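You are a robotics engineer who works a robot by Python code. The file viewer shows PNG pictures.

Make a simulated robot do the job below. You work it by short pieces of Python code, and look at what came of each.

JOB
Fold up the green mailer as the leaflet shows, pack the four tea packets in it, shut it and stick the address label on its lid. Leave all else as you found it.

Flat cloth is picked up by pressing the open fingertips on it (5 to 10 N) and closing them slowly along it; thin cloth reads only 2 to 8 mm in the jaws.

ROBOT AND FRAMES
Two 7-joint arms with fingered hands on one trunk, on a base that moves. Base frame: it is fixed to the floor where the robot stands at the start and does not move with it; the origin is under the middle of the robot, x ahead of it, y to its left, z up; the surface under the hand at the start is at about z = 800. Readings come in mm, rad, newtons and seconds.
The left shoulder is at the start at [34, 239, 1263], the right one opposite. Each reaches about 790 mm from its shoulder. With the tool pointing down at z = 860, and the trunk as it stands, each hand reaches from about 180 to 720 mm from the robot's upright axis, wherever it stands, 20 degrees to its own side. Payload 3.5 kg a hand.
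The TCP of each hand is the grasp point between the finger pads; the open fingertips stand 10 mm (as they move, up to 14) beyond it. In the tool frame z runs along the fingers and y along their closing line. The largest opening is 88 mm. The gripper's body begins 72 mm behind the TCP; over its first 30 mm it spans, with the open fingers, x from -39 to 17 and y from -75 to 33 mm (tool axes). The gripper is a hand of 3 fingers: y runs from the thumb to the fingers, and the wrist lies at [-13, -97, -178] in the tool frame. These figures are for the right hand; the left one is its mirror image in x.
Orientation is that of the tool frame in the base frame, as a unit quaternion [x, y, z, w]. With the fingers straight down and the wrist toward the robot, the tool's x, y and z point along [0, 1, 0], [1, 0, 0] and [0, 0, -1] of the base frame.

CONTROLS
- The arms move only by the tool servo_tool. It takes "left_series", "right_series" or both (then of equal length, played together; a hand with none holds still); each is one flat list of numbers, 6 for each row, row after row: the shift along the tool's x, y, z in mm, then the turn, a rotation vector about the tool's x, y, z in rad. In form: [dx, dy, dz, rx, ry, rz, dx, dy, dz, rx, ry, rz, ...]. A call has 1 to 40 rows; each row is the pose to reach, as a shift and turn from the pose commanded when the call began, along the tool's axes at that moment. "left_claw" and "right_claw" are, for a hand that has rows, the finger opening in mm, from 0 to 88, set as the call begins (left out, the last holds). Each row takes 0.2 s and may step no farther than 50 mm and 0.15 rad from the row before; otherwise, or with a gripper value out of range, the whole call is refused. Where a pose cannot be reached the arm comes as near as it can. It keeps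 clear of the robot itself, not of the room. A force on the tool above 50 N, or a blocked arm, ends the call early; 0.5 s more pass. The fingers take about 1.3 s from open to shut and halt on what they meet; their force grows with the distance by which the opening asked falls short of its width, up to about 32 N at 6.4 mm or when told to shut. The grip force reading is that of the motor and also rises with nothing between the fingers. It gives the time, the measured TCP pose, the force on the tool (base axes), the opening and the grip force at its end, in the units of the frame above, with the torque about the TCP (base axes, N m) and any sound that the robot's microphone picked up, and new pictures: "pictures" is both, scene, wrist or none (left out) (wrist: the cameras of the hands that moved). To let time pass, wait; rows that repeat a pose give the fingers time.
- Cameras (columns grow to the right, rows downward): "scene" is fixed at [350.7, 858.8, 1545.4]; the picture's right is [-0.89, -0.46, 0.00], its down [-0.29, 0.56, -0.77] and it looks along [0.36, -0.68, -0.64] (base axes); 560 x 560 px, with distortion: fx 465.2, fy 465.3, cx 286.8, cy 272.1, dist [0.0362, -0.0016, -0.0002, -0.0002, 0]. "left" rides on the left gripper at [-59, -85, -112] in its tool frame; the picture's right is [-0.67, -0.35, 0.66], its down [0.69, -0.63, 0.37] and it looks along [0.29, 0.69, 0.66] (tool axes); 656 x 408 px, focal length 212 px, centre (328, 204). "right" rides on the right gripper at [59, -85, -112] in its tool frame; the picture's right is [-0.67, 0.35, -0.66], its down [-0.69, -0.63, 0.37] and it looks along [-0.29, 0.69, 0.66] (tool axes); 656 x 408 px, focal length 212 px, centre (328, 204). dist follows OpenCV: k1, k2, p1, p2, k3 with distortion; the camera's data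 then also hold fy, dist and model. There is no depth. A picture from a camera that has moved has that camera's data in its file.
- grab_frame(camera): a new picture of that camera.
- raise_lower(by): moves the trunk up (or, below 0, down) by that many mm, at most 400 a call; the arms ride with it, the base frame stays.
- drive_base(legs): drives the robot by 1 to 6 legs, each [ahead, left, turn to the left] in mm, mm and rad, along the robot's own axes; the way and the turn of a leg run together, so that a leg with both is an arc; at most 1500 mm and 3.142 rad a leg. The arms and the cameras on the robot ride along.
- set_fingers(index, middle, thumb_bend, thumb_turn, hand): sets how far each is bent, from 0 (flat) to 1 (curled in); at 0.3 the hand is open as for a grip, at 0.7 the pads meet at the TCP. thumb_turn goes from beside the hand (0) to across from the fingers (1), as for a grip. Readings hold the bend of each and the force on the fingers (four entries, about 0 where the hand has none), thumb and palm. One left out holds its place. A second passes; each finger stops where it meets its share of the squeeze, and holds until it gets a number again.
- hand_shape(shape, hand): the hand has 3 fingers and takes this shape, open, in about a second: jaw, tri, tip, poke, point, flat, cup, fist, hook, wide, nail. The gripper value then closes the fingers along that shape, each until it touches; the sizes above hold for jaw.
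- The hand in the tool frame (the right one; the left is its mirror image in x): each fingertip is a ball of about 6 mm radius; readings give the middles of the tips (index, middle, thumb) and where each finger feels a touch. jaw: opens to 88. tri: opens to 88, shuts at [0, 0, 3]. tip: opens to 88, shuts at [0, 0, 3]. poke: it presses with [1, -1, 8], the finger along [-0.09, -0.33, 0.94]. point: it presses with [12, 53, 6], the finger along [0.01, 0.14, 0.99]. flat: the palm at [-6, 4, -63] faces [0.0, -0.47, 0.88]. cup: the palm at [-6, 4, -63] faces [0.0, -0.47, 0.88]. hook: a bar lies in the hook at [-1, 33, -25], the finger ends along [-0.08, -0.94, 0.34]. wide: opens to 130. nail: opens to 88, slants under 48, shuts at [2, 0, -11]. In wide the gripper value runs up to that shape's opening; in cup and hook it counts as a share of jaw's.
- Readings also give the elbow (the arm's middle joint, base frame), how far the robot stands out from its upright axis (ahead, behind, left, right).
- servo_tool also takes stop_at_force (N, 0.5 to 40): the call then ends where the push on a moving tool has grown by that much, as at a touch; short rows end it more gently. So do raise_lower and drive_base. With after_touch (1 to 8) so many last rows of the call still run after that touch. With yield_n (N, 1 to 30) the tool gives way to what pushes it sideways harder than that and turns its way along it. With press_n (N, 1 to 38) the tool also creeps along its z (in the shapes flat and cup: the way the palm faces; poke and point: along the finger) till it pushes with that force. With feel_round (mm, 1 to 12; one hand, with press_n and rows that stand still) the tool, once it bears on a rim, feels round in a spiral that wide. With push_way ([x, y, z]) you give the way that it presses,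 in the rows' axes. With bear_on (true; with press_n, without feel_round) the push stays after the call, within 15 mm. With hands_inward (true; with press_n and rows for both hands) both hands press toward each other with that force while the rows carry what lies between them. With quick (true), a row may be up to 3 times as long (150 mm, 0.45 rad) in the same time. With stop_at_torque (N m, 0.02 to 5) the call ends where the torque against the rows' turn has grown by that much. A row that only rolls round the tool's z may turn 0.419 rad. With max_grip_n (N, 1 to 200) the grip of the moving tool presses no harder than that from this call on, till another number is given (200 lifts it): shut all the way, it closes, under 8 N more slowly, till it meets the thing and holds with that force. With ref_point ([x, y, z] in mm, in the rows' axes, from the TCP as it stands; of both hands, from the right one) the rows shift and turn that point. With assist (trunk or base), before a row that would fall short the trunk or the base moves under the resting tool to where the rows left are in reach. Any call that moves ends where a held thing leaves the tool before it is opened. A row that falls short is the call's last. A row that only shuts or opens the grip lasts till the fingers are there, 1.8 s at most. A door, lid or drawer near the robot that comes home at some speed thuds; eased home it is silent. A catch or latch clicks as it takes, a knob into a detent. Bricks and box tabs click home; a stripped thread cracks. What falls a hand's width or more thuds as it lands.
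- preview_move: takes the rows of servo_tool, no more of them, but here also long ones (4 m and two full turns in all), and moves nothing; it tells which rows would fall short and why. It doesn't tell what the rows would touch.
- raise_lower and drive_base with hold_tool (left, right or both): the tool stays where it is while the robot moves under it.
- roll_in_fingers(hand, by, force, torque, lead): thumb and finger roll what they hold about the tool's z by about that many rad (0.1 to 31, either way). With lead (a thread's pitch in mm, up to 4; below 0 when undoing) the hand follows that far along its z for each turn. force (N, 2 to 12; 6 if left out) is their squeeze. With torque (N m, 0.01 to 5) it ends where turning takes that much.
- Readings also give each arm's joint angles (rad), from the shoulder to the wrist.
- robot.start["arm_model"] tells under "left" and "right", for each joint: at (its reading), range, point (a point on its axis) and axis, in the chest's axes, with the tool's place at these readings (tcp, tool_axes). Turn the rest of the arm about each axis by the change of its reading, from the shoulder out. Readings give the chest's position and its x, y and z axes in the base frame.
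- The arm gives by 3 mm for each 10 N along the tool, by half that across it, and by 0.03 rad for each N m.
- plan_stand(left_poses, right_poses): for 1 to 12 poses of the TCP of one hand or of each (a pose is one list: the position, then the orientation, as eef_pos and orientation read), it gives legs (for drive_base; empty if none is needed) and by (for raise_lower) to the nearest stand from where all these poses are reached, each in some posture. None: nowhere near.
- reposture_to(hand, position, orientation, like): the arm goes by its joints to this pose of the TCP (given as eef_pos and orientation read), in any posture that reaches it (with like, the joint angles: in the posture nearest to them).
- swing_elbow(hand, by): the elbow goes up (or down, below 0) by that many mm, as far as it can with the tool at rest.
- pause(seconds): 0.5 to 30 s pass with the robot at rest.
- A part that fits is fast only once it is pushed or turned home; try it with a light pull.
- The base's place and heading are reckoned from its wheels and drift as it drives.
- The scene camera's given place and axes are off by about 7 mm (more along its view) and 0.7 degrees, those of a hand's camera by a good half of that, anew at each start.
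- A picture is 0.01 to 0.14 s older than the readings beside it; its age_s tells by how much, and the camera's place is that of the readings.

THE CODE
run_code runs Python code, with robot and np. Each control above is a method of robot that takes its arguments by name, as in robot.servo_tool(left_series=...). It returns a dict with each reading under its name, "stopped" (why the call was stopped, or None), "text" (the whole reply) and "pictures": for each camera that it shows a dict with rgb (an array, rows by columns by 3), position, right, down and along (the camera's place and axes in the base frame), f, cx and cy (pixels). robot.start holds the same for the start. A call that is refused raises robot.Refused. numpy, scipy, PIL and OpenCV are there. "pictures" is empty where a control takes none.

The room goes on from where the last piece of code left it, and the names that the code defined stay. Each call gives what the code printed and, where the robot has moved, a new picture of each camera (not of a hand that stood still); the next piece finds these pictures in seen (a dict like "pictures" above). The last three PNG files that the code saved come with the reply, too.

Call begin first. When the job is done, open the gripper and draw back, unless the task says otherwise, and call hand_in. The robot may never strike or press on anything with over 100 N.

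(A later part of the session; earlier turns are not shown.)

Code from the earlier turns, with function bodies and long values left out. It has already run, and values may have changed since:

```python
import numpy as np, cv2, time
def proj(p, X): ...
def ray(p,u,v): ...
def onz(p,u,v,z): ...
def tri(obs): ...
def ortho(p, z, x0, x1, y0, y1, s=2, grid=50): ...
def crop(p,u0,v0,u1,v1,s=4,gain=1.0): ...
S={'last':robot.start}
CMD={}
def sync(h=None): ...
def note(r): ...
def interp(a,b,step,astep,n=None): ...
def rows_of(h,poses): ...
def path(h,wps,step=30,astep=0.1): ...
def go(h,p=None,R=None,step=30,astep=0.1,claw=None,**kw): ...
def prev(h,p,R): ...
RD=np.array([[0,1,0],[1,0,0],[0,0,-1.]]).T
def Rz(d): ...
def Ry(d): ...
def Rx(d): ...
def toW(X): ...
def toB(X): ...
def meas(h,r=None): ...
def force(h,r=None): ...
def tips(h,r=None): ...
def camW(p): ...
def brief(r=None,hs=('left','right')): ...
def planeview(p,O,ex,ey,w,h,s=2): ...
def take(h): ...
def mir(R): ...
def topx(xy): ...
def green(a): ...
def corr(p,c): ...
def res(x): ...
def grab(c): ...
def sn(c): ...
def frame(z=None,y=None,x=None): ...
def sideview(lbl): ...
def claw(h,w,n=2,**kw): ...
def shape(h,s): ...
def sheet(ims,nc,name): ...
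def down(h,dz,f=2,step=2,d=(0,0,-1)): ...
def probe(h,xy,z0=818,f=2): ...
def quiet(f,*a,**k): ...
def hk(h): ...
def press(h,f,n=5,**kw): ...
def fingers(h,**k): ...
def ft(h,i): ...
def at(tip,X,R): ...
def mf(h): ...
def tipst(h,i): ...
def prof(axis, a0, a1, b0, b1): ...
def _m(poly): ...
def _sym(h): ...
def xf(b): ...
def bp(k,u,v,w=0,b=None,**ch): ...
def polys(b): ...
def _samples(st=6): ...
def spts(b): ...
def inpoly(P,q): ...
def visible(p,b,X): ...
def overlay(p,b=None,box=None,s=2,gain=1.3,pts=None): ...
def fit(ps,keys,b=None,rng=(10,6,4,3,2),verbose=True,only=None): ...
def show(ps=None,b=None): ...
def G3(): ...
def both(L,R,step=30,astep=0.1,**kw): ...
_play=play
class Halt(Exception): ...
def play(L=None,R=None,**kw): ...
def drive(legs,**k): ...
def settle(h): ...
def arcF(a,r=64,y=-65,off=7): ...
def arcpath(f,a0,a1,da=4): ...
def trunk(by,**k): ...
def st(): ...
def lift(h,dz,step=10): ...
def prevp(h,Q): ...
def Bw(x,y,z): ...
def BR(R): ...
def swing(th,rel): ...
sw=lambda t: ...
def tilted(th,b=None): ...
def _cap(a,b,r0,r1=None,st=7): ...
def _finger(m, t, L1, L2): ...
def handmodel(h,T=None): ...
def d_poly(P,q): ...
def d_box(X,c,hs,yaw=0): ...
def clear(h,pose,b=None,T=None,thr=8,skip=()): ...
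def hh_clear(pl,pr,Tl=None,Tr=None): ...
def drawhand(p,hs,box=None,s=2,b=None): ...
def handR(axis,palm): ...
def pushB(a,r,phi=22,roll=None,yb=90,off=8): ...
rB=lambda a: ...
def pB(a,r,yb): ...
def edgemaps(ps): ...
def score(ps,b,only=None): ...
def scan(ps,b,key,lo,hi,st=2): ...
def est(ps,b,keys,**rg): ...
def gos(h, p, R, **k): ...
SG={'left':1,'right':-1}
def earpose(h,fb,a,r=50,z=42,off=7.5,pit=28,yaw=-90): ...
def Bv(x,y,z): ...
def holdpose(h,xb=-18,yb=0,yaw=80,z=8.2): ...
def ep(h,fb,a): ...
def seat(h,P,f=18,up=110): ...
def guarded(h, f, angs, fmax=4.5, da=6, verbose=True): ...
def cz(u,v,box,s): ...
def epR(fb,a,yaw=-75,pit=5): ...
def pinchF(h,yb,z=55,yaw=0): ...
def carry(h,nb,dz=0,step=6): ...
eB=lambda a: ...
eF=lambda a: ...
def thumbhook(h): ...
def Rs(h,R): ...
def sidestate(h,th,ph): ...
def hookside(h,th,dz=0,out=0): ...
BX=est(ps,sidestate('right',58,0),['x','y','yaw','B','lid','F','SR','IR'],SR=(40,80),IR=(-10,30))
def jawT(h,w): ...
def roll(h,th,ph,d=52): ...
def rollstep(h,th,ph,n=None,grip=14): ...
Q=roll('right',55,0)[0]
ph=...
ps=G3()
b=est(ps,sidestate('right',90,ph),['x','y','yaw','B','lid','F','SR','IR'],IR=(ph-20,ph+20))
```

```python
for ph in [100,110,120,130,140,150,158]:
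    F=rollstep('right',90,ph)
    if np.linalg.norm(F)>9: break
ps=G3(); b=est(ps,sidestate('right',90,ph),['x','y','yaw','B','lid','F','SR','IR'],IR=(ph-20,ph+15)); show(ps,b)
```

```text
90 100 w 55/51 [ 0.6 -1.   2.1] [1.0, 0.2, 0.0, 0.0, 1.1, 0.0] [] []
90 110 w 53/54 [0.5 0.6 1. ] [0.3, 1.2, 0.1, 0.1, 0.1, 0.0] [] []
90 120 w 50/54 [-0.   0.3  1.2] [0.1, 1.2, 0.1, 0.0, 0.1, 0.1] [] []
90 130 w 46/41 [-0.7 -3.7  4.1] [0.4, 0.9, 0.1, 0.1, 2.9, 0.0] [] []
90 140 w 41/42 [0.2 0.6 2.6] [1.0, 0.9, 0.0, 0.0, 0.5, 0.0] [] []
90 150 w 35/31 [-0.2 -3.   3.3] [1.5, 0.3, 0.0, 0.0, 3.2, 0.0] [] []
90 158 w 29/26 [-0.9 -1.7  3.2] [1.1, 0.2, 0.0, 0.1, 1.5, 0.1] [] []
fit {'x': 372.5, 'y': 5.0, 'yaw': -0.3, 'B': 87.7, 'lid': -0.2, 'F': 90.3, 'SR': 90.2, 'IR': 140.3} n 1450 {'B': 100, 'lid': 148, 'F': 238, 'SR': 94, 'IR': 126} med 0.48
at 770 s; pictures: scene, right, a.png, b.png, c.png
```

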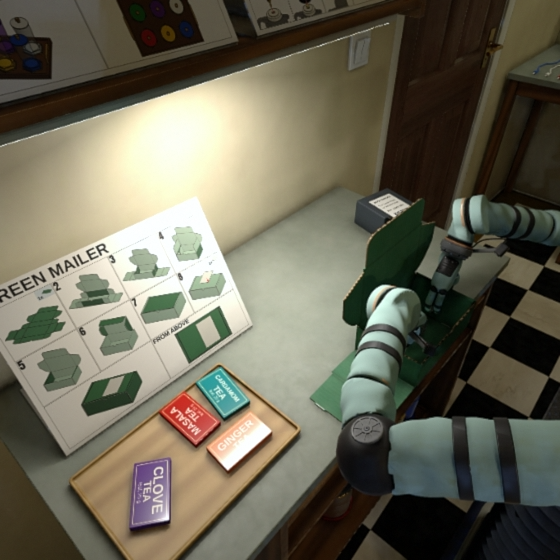

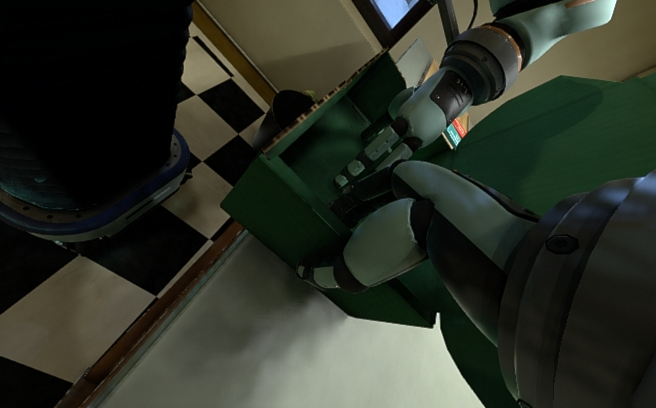

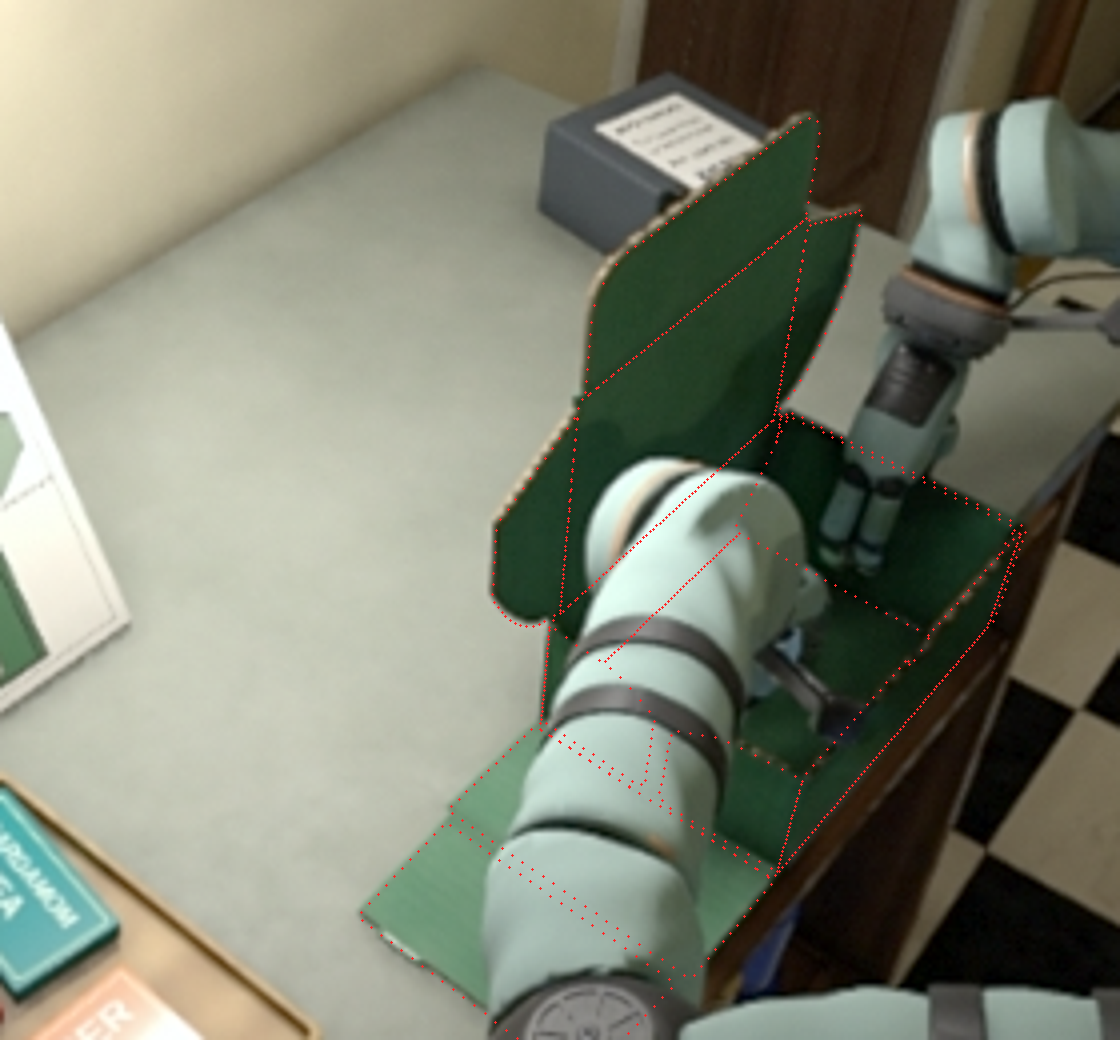

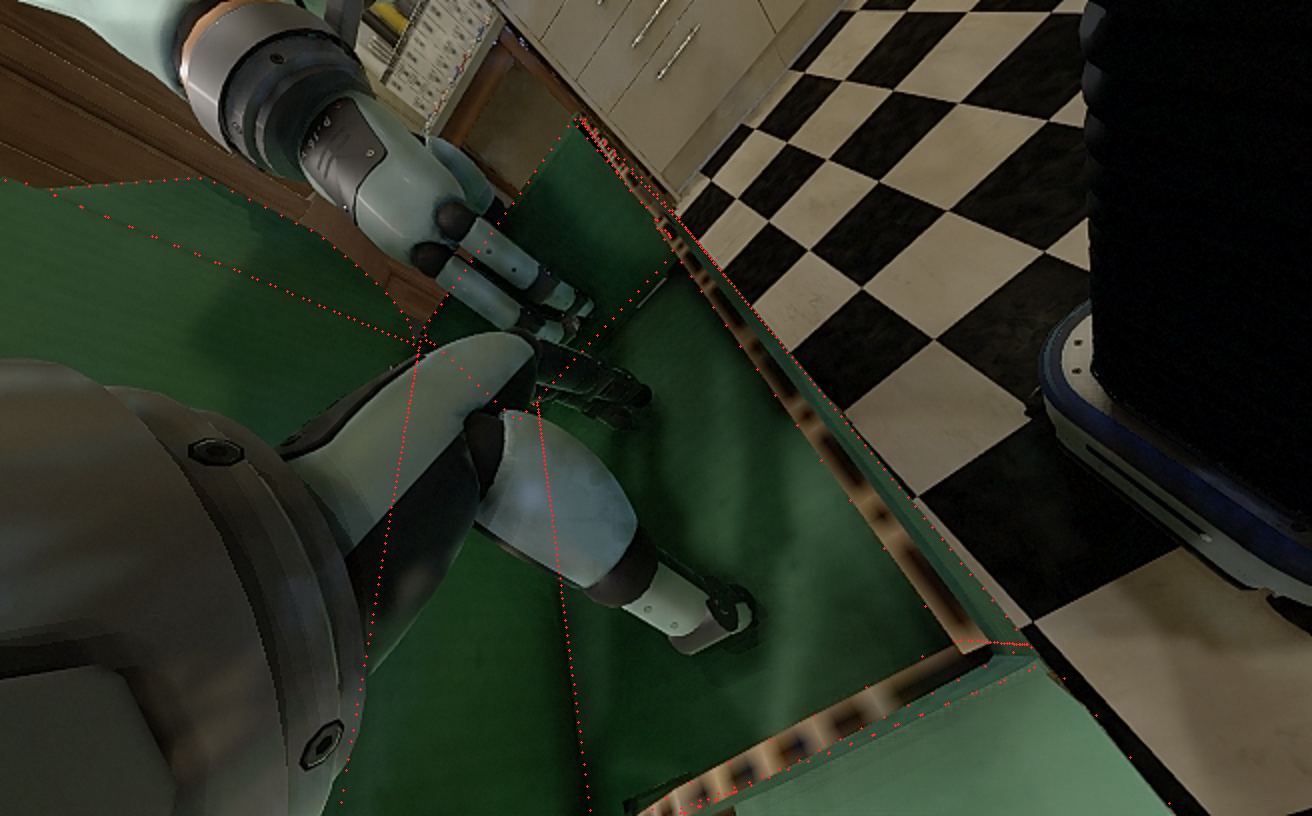

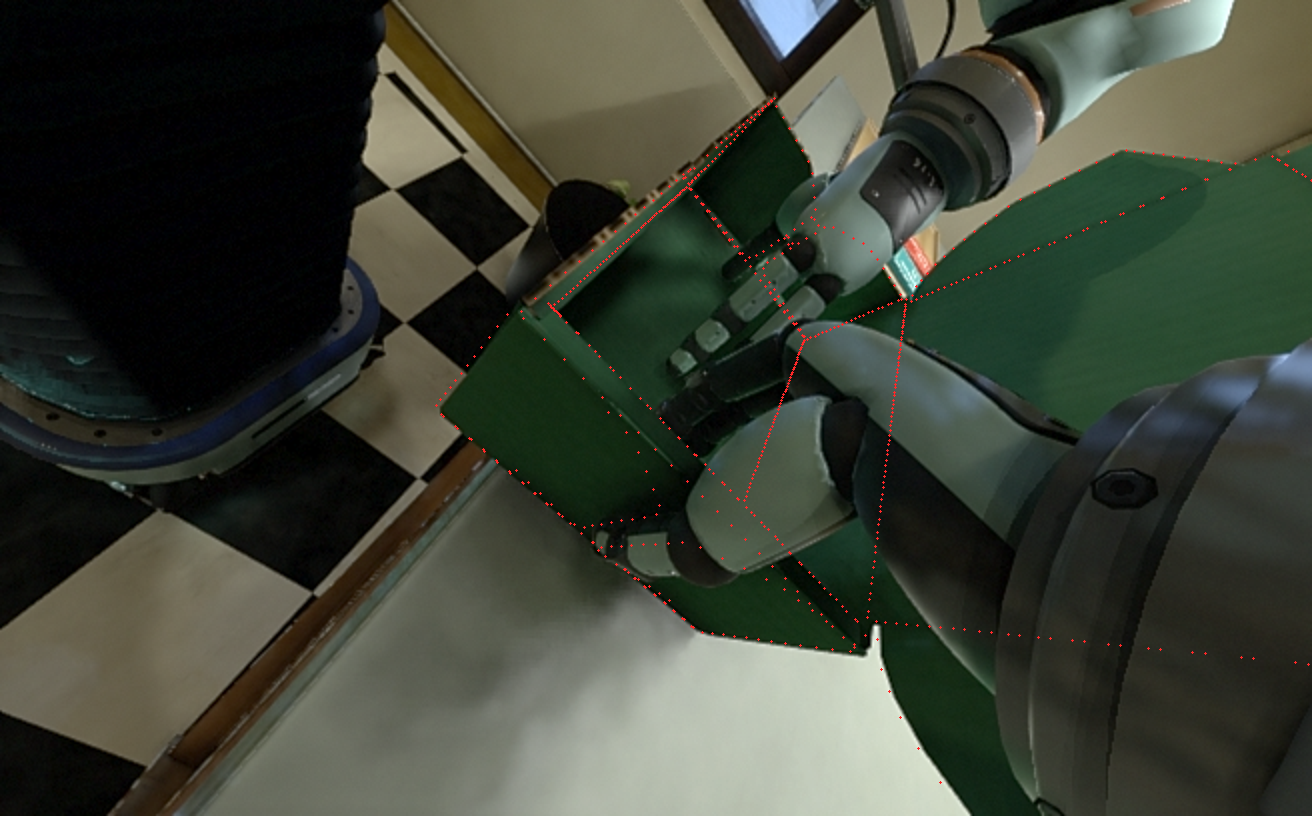

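```python
def extra(r=None):
    r=r or S['last']
    return [l for l in r['text'].split('\n') if not (l.startswith(('left_','right_','t:','trunk tr','robot x','stands','chest')) or 'joints allow' in l)]
_note=note
def note(r):
    ex=[l for l in extra(r) if not l.startswith('stopped')]
    if ex: print('   >>',ex)
    return _note(r)
for ph in [165,172,180]:
    F=rollstep('right',90,ph,grip=20)
claw('right',3,2,max_grip_n=20); brief(); print(tips('right'))
ps=G3(); crop(ps[1],200,30,420,230,5,2.0).save('a.png'); crop(ps[2],180,60,520,360,4,1.8).save('b.png')
```

```text
90 165 w 23/23 [ 0.7 -0.   4.4] [3.2, 1.0, 0.0, 0.0, 3.1, 0.0] [] []
90 172 w 17/21 [1.4 3.5 8.5] [14.9, 6.8, 0.0, 0.1, 16.8, 0.1] [] []
90 180 w 10/21 [ 2.3  4.9 13.2] [14.8, 6.4, 0.0, 0.1, 14.9, 0.0] [] []
t 776.6 stop=None
  left p=[364.8  35.4 811.9] F=[-1.4  0.1 21.1] w=75.9 g=0.2 ff=[ 0.  14.2  0.1  0.   6.2  0.1]
  right p=[ 367.9 -102.2  827.8] F=[ 3.1  4.7 12.3] w=21.6 g=19.8 ff=[13.3  6.8  0.   0.1 14.7  0.1]
[[ 363.6  -86.5  825.7]
 [ 377.4  -86.4  825.5]
 [ 367.9 -115.2  827.1]]
at 777 s; pictures: scene, right, a.png, b.png
```

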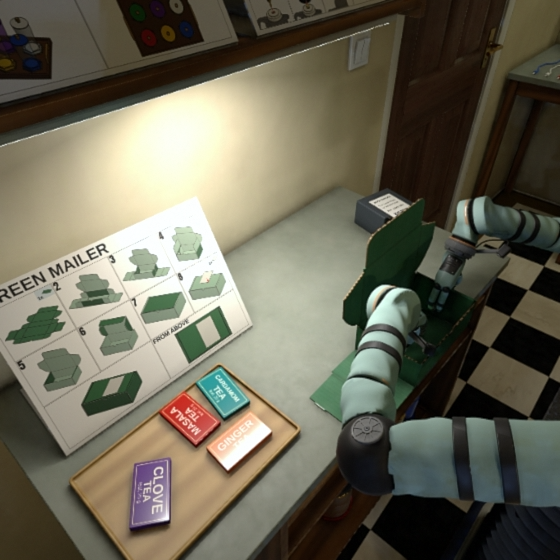

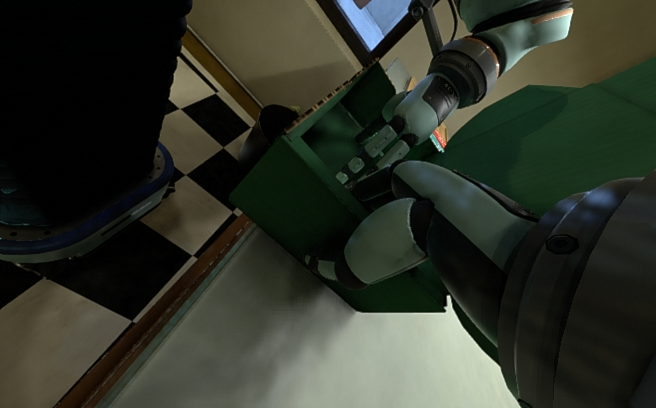

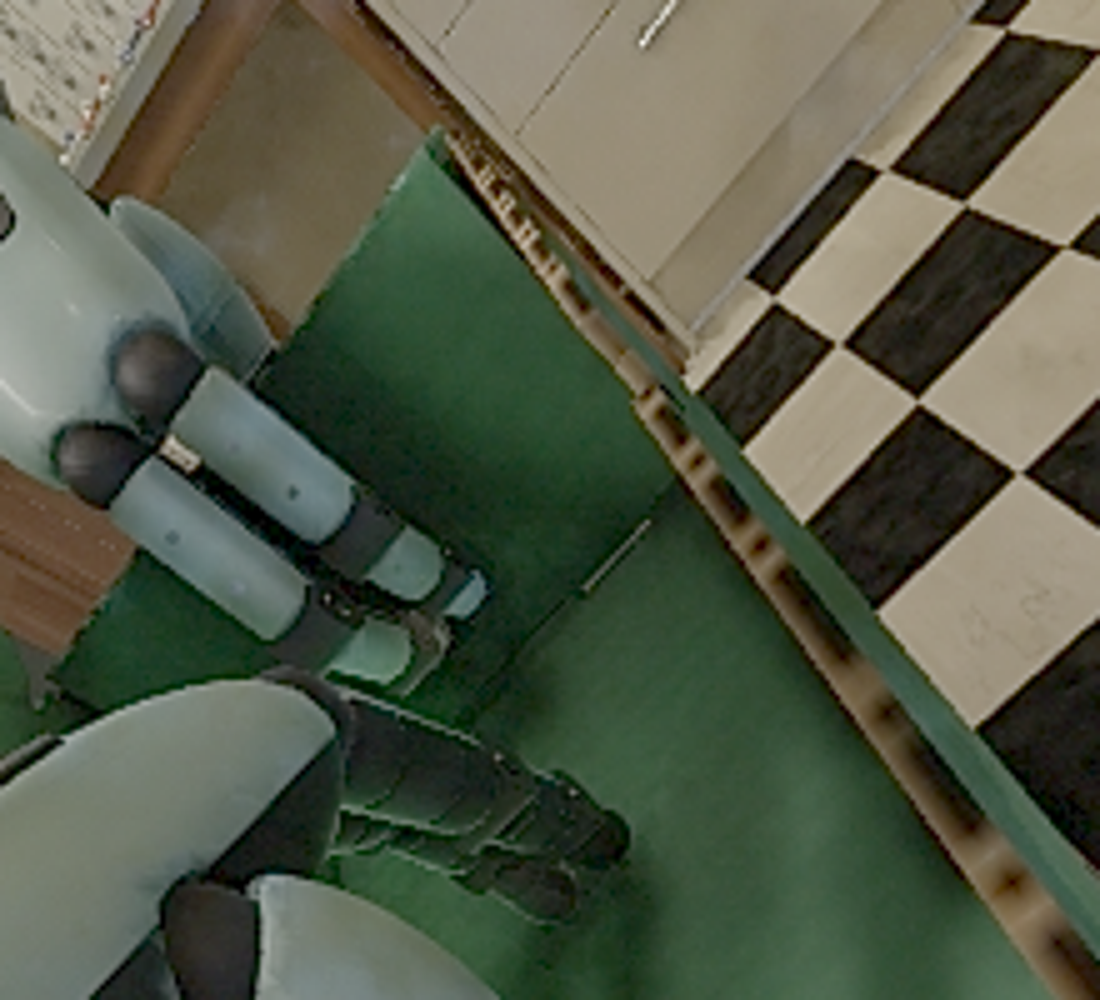

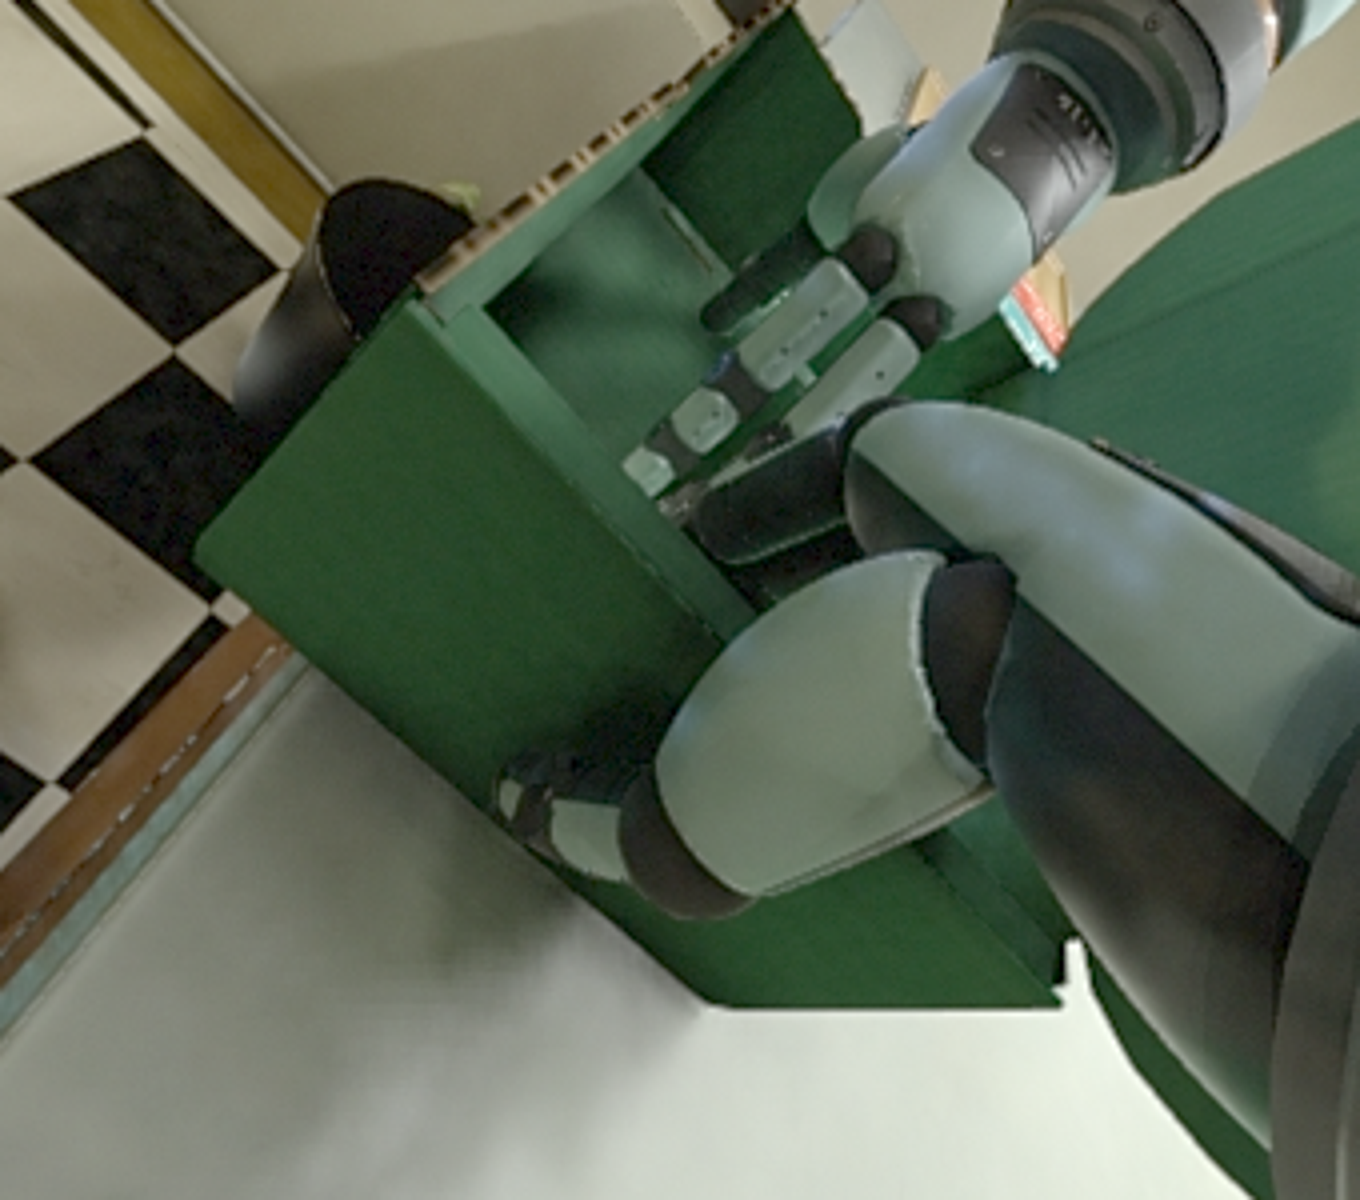

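```python
for k in range(5):
    p,R=CMD['right']; gos('right',p+Bv(0,0.7,1.5),R); F=mf('right'); print(F,S['last']['right_gripper_width'],S['last']['right_finger forces'],meas('right')[0])
    if F[2]<-3 or S['last']['right_gripper_width']<12: break
ps=G3(); crop(ps[1],200,30,420,230,5,2.0).save('a.png'); crop(ps[2],180,60,520,360,4,1.8).save('b.png')
```

```text
[5.5 2.1 7.8] 19.8 [11.0, 4.8, 0.0, 0.2, 13.3, 0.0] [ 367.7 -103.3  827.7]
[ 4.7 -1.4  3.2] 13.8 [8.9, 2.8, 0.0, 0.0, 14.4, 0.0] [ 367.7 -104.2  827.6]
[ 2.9 -5.2  2.4] 9.9 [8.8, 3.6, 0.0, 0.0, 17.7, 0.0] [ 368.3 -102.5  829.6]
at 783 s; pictures: scene, right, a.png, b.png
```

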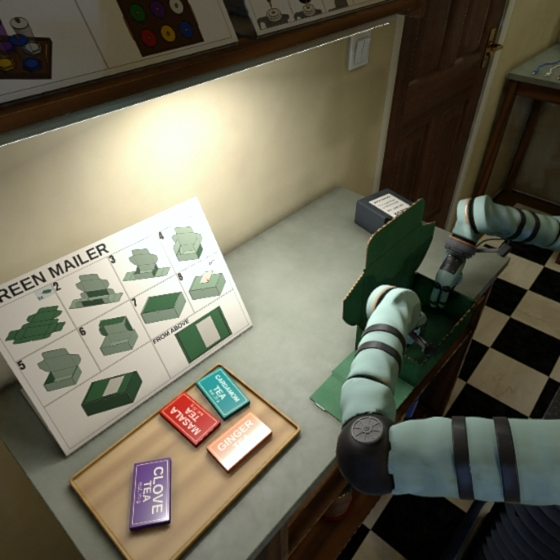

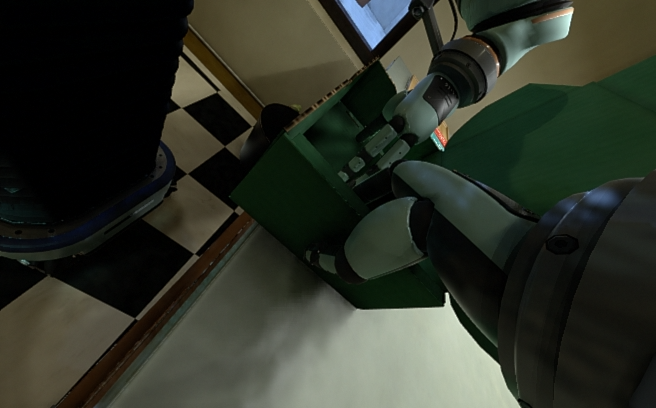

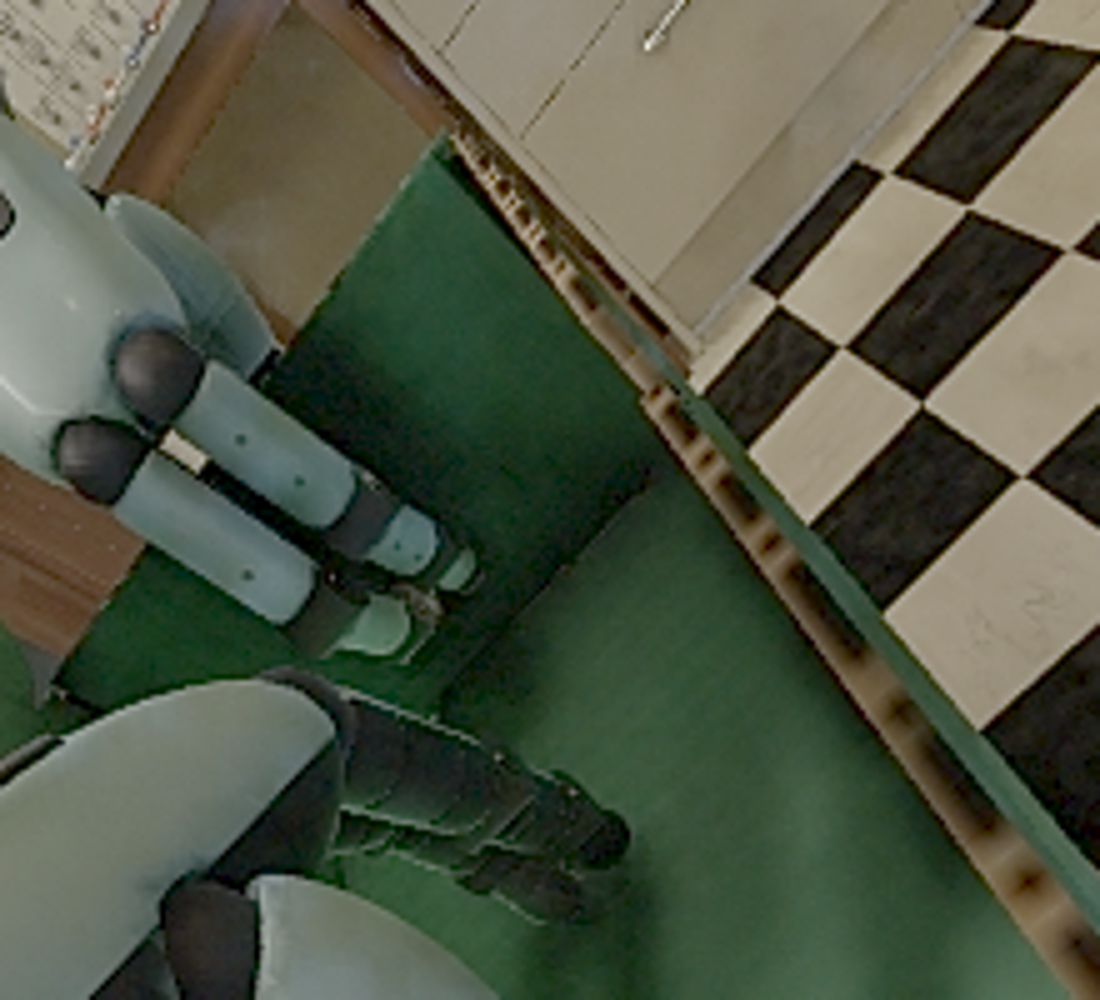

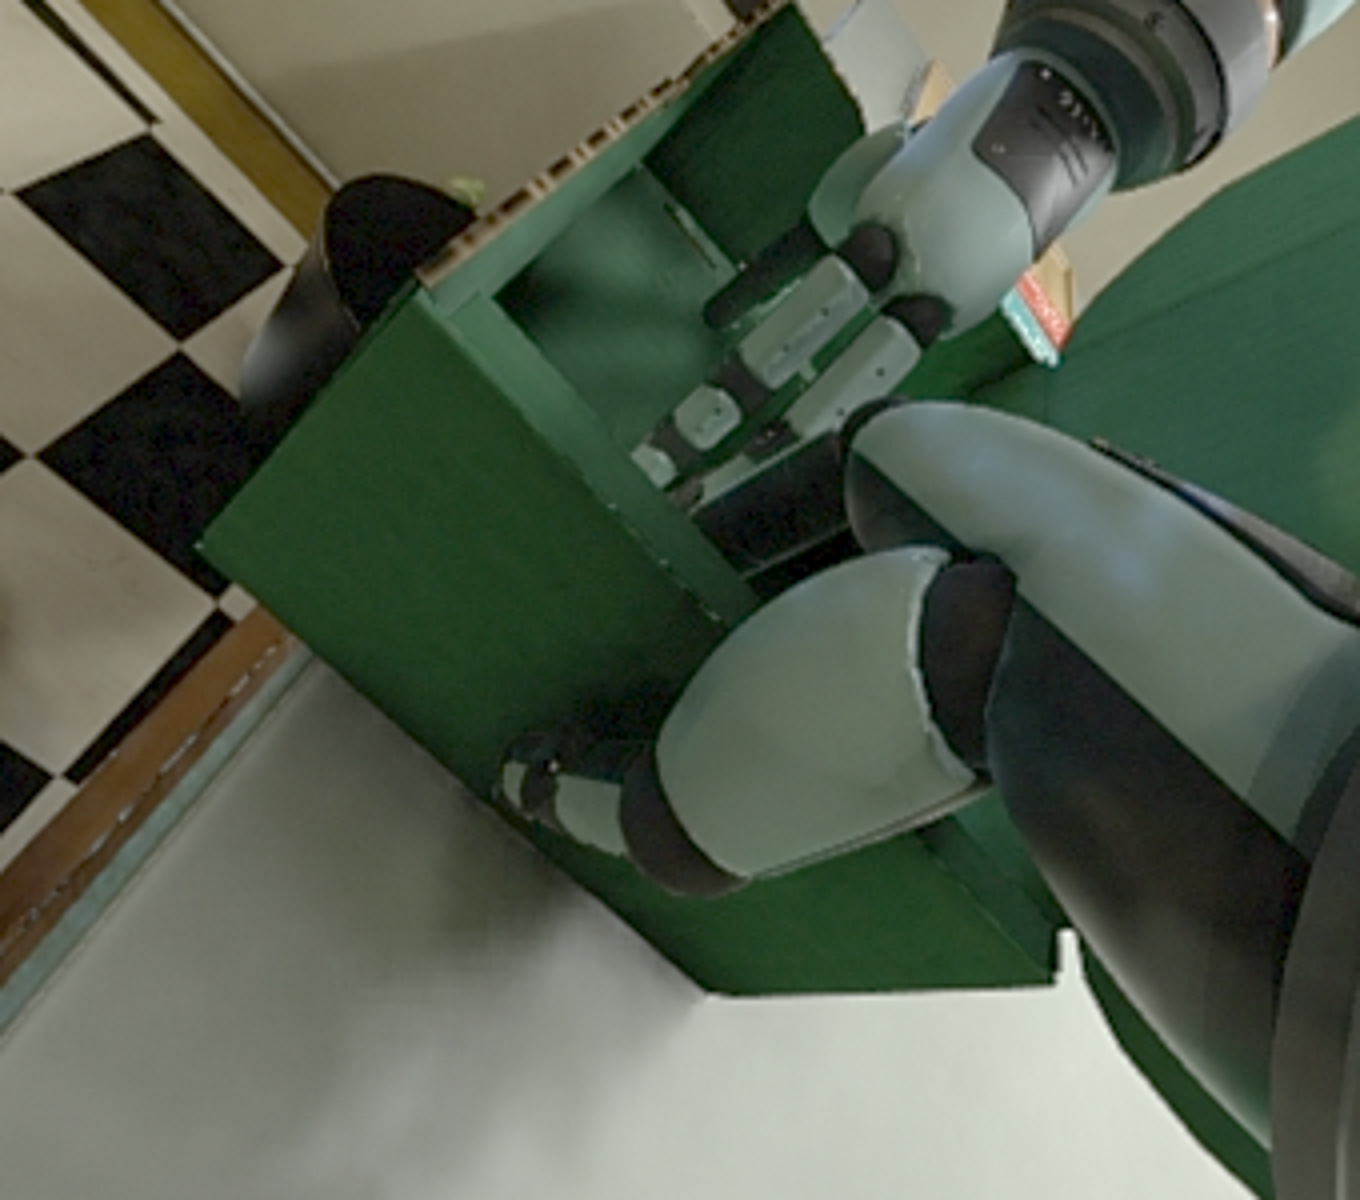

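```python
import inspect
BX['SR']=90; BX['IR']=180
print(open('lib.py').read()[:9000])
ps=G3()
print(S['last']['text'])
```

```text
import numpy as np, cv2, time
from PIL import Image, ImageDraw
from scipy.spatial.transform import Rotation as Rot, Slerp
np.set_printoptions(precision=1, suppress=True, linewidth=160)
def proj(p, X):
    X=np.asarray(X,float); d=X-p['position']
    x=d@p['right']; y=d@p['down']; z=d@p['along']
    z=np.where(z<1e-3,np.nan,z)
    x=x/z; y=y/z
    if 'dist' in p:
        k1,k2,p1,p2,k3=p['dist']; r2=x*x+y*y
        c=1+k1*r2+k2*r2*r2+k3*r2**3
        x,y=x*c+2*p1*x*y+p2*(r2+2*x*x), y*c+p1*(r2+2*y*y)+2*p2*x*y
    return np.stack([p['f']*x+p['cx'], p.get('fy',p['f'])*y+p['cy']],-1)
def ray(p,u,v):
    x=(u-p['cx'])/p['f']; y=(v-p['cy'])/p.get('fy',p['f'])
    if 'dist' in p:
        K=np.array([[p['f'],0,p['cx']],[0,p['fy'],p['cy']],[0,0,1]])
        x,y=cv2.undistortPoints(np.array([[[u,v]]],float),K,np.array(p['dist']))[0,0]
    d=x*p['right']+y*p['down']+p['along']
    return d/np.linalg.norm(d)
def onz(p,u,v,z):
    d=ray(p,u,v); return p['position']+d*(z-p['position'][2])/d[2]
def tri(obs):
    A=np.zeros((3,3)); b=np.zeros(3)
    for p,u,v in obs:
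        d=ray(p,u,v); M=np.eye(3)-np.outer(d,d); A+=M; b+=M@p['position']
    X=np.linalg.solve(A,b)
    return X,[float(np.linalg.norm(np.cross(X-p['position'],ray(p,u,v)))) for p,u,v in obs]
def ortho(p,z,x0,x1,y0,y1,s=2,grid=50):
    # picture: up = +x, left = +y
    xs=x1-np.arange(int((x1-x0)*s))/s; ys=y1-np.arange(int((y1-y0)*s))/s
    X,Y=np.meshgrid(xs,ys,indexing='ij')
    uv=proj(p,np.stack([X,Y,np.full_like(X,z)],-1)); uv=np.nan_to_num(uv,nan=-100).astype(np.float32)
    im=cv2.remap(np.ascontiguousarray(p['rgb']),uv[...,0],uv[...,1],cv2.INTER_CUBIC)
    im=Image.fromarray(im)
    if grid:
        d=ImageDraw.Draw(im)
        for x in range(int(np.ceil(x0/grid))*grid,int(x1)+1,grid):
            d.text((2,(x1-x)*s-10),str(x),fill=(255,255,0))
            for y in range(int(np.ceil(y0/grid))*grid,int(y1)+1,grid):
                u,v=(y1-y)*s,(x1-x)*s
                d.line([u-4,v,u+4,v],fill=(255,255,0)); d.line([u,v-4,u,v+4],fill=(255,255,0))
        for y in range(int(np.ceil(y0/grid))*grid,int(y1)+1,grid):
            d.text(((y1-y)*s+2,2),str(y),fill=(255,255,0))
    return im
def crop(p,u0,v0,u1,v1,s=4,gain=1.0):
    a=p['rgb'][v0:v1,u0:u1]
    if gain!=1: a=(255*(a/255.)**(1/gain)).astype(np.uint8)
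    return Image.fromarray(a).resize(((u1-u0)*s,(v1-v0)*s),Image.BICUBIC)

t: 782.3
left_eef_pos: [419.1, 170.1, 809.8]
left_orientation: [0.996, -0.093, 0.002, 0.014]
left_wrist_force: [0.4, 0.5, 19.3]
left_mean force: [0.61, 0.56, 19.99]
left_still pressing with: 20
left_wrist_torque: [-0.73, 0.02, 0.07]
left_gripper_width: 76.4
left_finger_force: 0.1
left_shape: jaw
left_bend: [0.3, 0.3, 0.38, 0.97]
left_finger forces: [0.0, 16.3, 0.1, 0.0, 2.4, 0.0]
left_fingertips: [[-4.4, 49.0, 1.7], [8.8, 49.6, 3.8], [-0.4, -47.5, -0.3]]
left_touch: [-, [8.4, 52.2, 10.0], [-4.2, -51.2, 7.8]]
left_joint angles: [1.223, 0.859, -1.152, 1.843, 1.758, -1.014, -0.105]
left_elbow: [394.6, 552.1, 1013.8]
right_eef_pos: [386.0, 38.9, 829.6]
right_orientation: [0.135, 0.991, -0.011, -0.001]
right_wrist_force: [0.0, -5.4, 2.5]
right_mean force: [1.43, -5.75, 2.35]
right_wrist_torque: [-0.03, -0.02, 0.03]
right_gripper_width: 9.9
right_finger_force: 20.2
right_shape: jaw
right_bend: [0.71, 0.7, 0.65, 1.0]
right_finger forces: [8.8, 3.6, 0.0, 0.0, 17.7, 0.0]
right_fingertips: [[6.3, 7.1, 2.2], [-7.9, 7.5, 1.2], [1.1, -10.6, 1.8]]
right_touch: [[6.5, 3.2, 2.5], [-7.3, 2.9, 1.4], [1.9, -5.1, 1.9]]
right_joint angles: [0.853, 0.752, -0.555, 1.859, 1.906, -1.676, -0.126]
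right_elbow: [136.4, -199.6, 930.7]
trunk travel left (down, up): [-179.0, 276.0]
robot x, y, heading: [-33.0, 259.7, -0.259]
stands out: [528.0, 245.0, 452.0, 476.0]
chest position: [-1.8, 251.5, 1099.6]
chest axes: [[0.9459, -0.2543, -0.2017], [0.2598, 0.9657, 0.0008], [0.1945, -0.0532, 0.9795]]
at 785 s; pictures: none, as the robot has not moved
```

```python
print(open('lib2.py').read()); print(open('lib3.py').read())
show(ps,BX)
```

```text
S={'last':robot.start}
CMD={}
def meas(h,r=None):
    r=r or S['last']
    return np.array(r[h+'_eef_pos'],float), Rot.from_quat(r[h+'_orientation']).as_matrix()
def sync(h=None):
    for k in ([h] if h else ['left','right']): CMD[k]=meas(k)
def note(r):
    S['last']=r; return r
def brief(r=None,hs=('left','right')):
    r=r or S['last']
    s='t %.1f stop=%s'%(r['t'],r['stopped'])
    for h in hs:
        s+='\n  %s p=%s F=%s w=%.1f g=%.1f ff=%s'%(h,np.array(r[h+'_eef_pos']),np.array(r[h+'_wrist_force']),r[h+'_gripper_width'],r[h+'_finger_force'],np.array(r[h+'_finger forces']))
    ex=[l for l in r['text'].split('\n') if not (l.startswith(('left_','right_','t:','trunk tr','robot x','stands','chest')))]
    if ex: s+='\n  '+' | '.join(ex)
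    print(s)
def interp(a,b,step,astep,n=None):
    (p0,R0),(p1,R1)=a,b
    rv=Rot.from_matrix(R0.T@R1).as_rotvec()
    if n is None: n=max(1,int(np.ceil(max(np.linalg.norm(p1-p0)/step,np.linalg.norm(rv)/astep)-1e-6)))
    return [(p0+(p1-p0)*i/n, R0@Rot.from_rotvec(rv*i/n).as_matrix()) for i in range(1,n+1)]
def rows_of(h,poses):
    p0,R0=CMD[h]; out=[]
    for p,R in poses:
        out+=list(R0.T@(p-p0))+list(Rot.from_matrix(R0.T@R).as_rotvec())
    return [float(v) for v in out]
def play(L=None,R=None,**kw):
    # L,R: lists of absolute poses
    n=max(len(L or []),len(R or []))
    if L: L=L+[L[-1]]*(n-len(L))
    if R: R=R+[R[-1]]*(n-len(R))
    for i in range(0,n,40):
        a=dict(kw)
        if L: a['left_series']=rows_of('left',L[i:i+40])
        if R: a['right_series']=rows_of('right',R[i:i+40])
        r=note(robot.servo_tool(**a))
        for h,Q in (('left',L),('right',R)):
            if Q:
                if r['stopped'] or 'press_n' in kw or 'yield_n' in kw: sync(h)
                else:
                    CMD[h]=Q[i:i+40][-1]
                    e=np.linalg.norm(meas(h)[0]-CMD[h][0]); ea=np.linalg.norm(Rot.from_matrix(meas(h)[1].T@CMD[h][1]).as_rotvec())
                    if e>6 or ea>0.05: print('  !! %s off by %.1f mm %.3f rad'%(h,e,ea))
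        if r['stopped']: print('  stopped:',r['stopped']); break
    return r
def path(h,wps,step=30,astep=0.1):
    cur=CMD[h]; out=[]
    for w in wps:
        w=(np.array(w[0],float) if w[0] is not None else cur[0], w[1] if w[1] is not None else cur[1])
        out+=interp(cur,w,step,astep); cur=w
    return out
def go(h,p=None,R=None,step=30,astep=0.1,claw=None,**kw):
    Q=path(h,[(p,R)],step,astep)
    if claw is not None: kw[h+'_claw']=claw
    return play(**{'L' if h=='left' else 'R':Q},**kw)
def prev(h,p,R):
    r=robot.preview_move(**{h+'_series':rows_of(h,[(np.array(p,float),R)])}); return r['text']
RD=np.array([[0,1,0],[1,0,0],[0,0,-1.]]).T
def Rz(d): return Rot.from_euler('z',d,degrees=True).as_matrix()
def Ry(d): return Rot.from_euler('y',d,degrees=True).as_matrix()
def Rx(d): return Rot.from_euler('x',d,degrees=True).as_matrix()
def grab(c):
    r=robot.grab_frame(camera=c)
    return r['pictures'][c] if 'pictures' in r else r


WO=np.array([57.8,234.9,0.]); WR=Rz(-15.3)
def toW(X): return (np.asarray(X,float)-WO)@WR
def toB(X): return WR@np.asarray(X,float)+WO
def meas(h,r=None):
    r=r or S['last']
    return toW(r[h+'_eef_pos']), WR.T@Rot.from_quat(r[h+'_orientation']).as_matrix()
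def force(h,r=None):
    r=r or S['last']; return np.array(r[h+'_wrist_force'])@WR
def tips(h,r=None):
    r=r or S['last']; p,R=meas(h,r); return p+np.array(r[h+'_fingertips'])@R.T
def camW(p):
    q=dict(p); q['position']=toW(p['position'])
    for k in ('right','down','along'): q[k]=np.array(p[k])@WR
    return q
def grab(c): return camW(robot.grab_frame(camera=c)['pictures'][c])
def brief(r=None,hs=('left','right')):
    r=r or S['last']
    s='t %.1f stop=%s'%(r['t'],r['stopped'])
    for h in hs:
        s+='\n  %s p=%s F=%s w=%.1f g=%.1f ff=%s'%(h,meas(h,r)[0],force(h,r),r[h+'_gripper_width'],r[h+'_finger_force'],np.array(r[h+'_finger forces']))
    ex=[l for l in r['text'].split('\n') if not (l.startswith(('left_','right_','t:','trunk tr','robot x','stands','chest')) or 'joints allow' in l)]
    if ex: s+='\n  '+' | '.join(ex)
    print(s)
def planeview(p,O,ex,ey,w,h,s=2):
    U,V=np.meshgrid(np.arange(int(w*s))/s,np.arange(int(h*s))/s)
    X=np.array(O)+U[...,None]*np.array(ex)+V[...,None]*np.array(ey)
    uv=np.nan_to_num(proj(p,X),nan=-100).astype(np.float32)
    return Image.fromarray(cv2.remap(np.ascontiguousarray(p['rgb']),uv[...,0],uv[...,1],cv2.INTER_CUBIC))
at 785 s; pictures: a.png, b.png, c.png
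```

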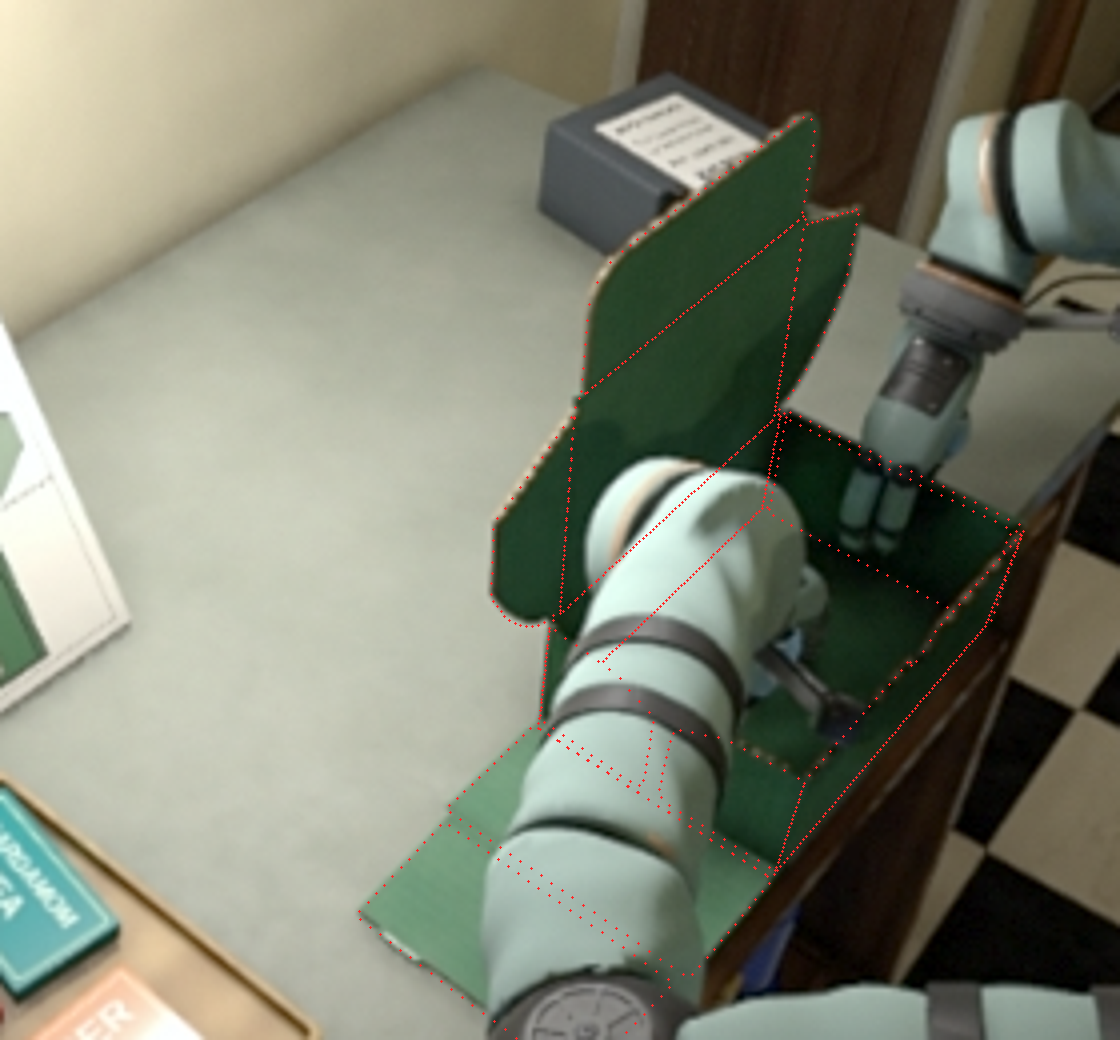

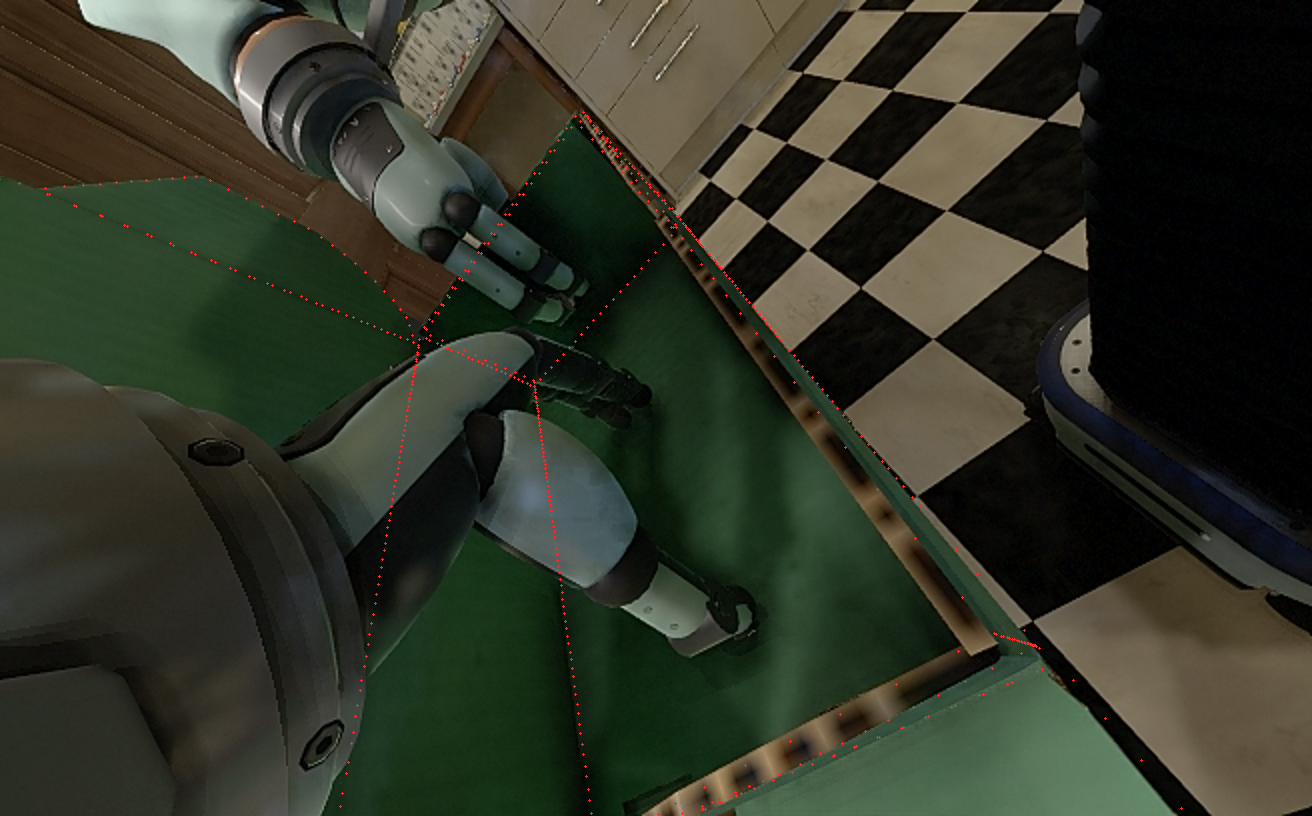

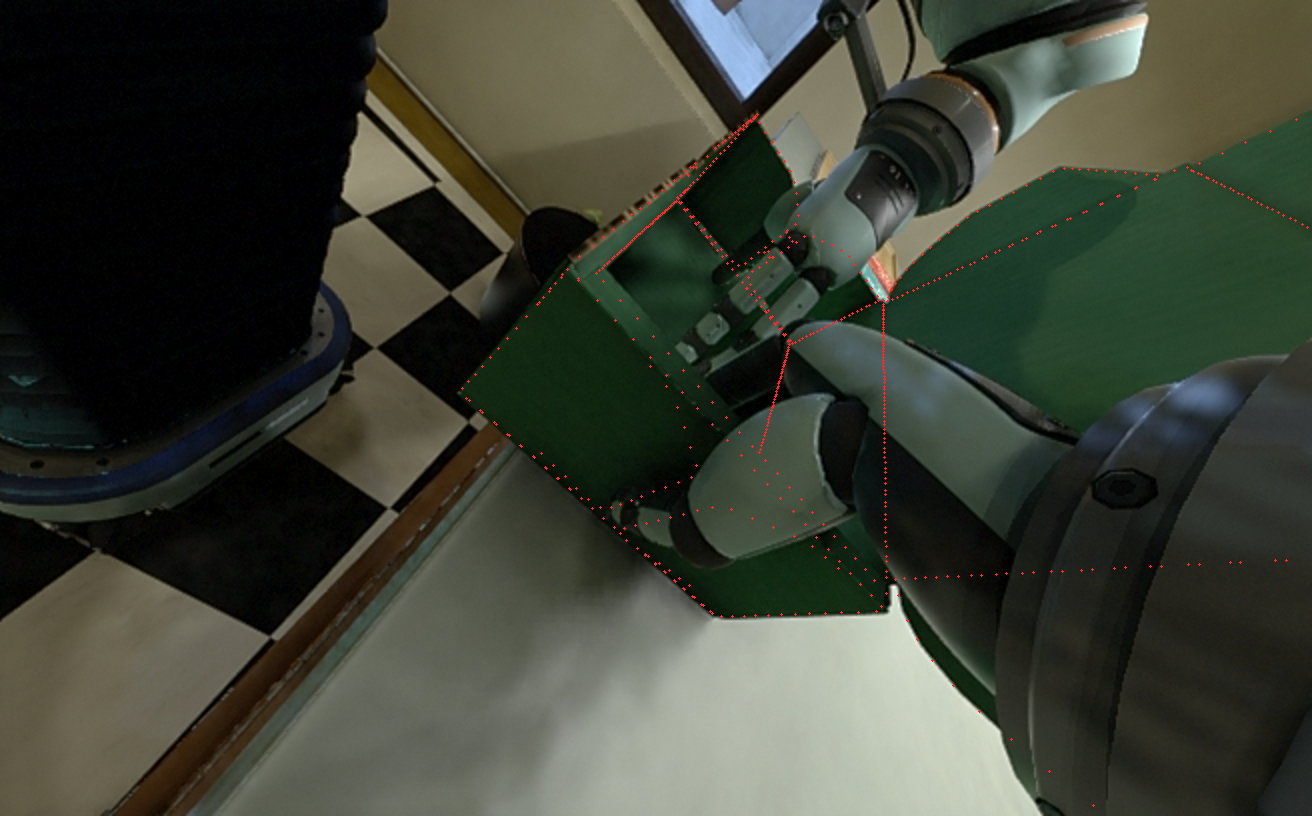

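```python
sync('right'); print(CMD['right'][0])
r=claw('right',0,n=3,max_grip_n=30); print(r['right_gripper_width'],r['right_finger_force'],mf('right'),r['right_touch'])
r=go('right',CMD['right'][0]+[0,-1.5,1.0]); print(r['right_gripper_width'],r['right_finger_force'],mf('right'),r['right_touch'])
print([k for k in r.keys() if not k.startswith(('left','right'))])
```

```text
[ 368.3 -102.5  829.6]
8.5 30.3 [ 1.3 -6.4  2.4] [[5.8, 4.0, 1.9], [-9.3, 3.2, 0.6], [1.0, -6.9, 1.5]]
8.4 29.7 [ 3.  -4.  -0.1] [[6.8, 4.6, 1.7], [-9.0, 3.9, 0.5], [1.1, -6.4, 0.9]]
['stopped', 'text', 't', 'trunk travel left (down, up)', 'robot x, y, heading', 'stands out', 'chest position', 'chest axes', 'pictures']
at 790 s; pictures: scene
```

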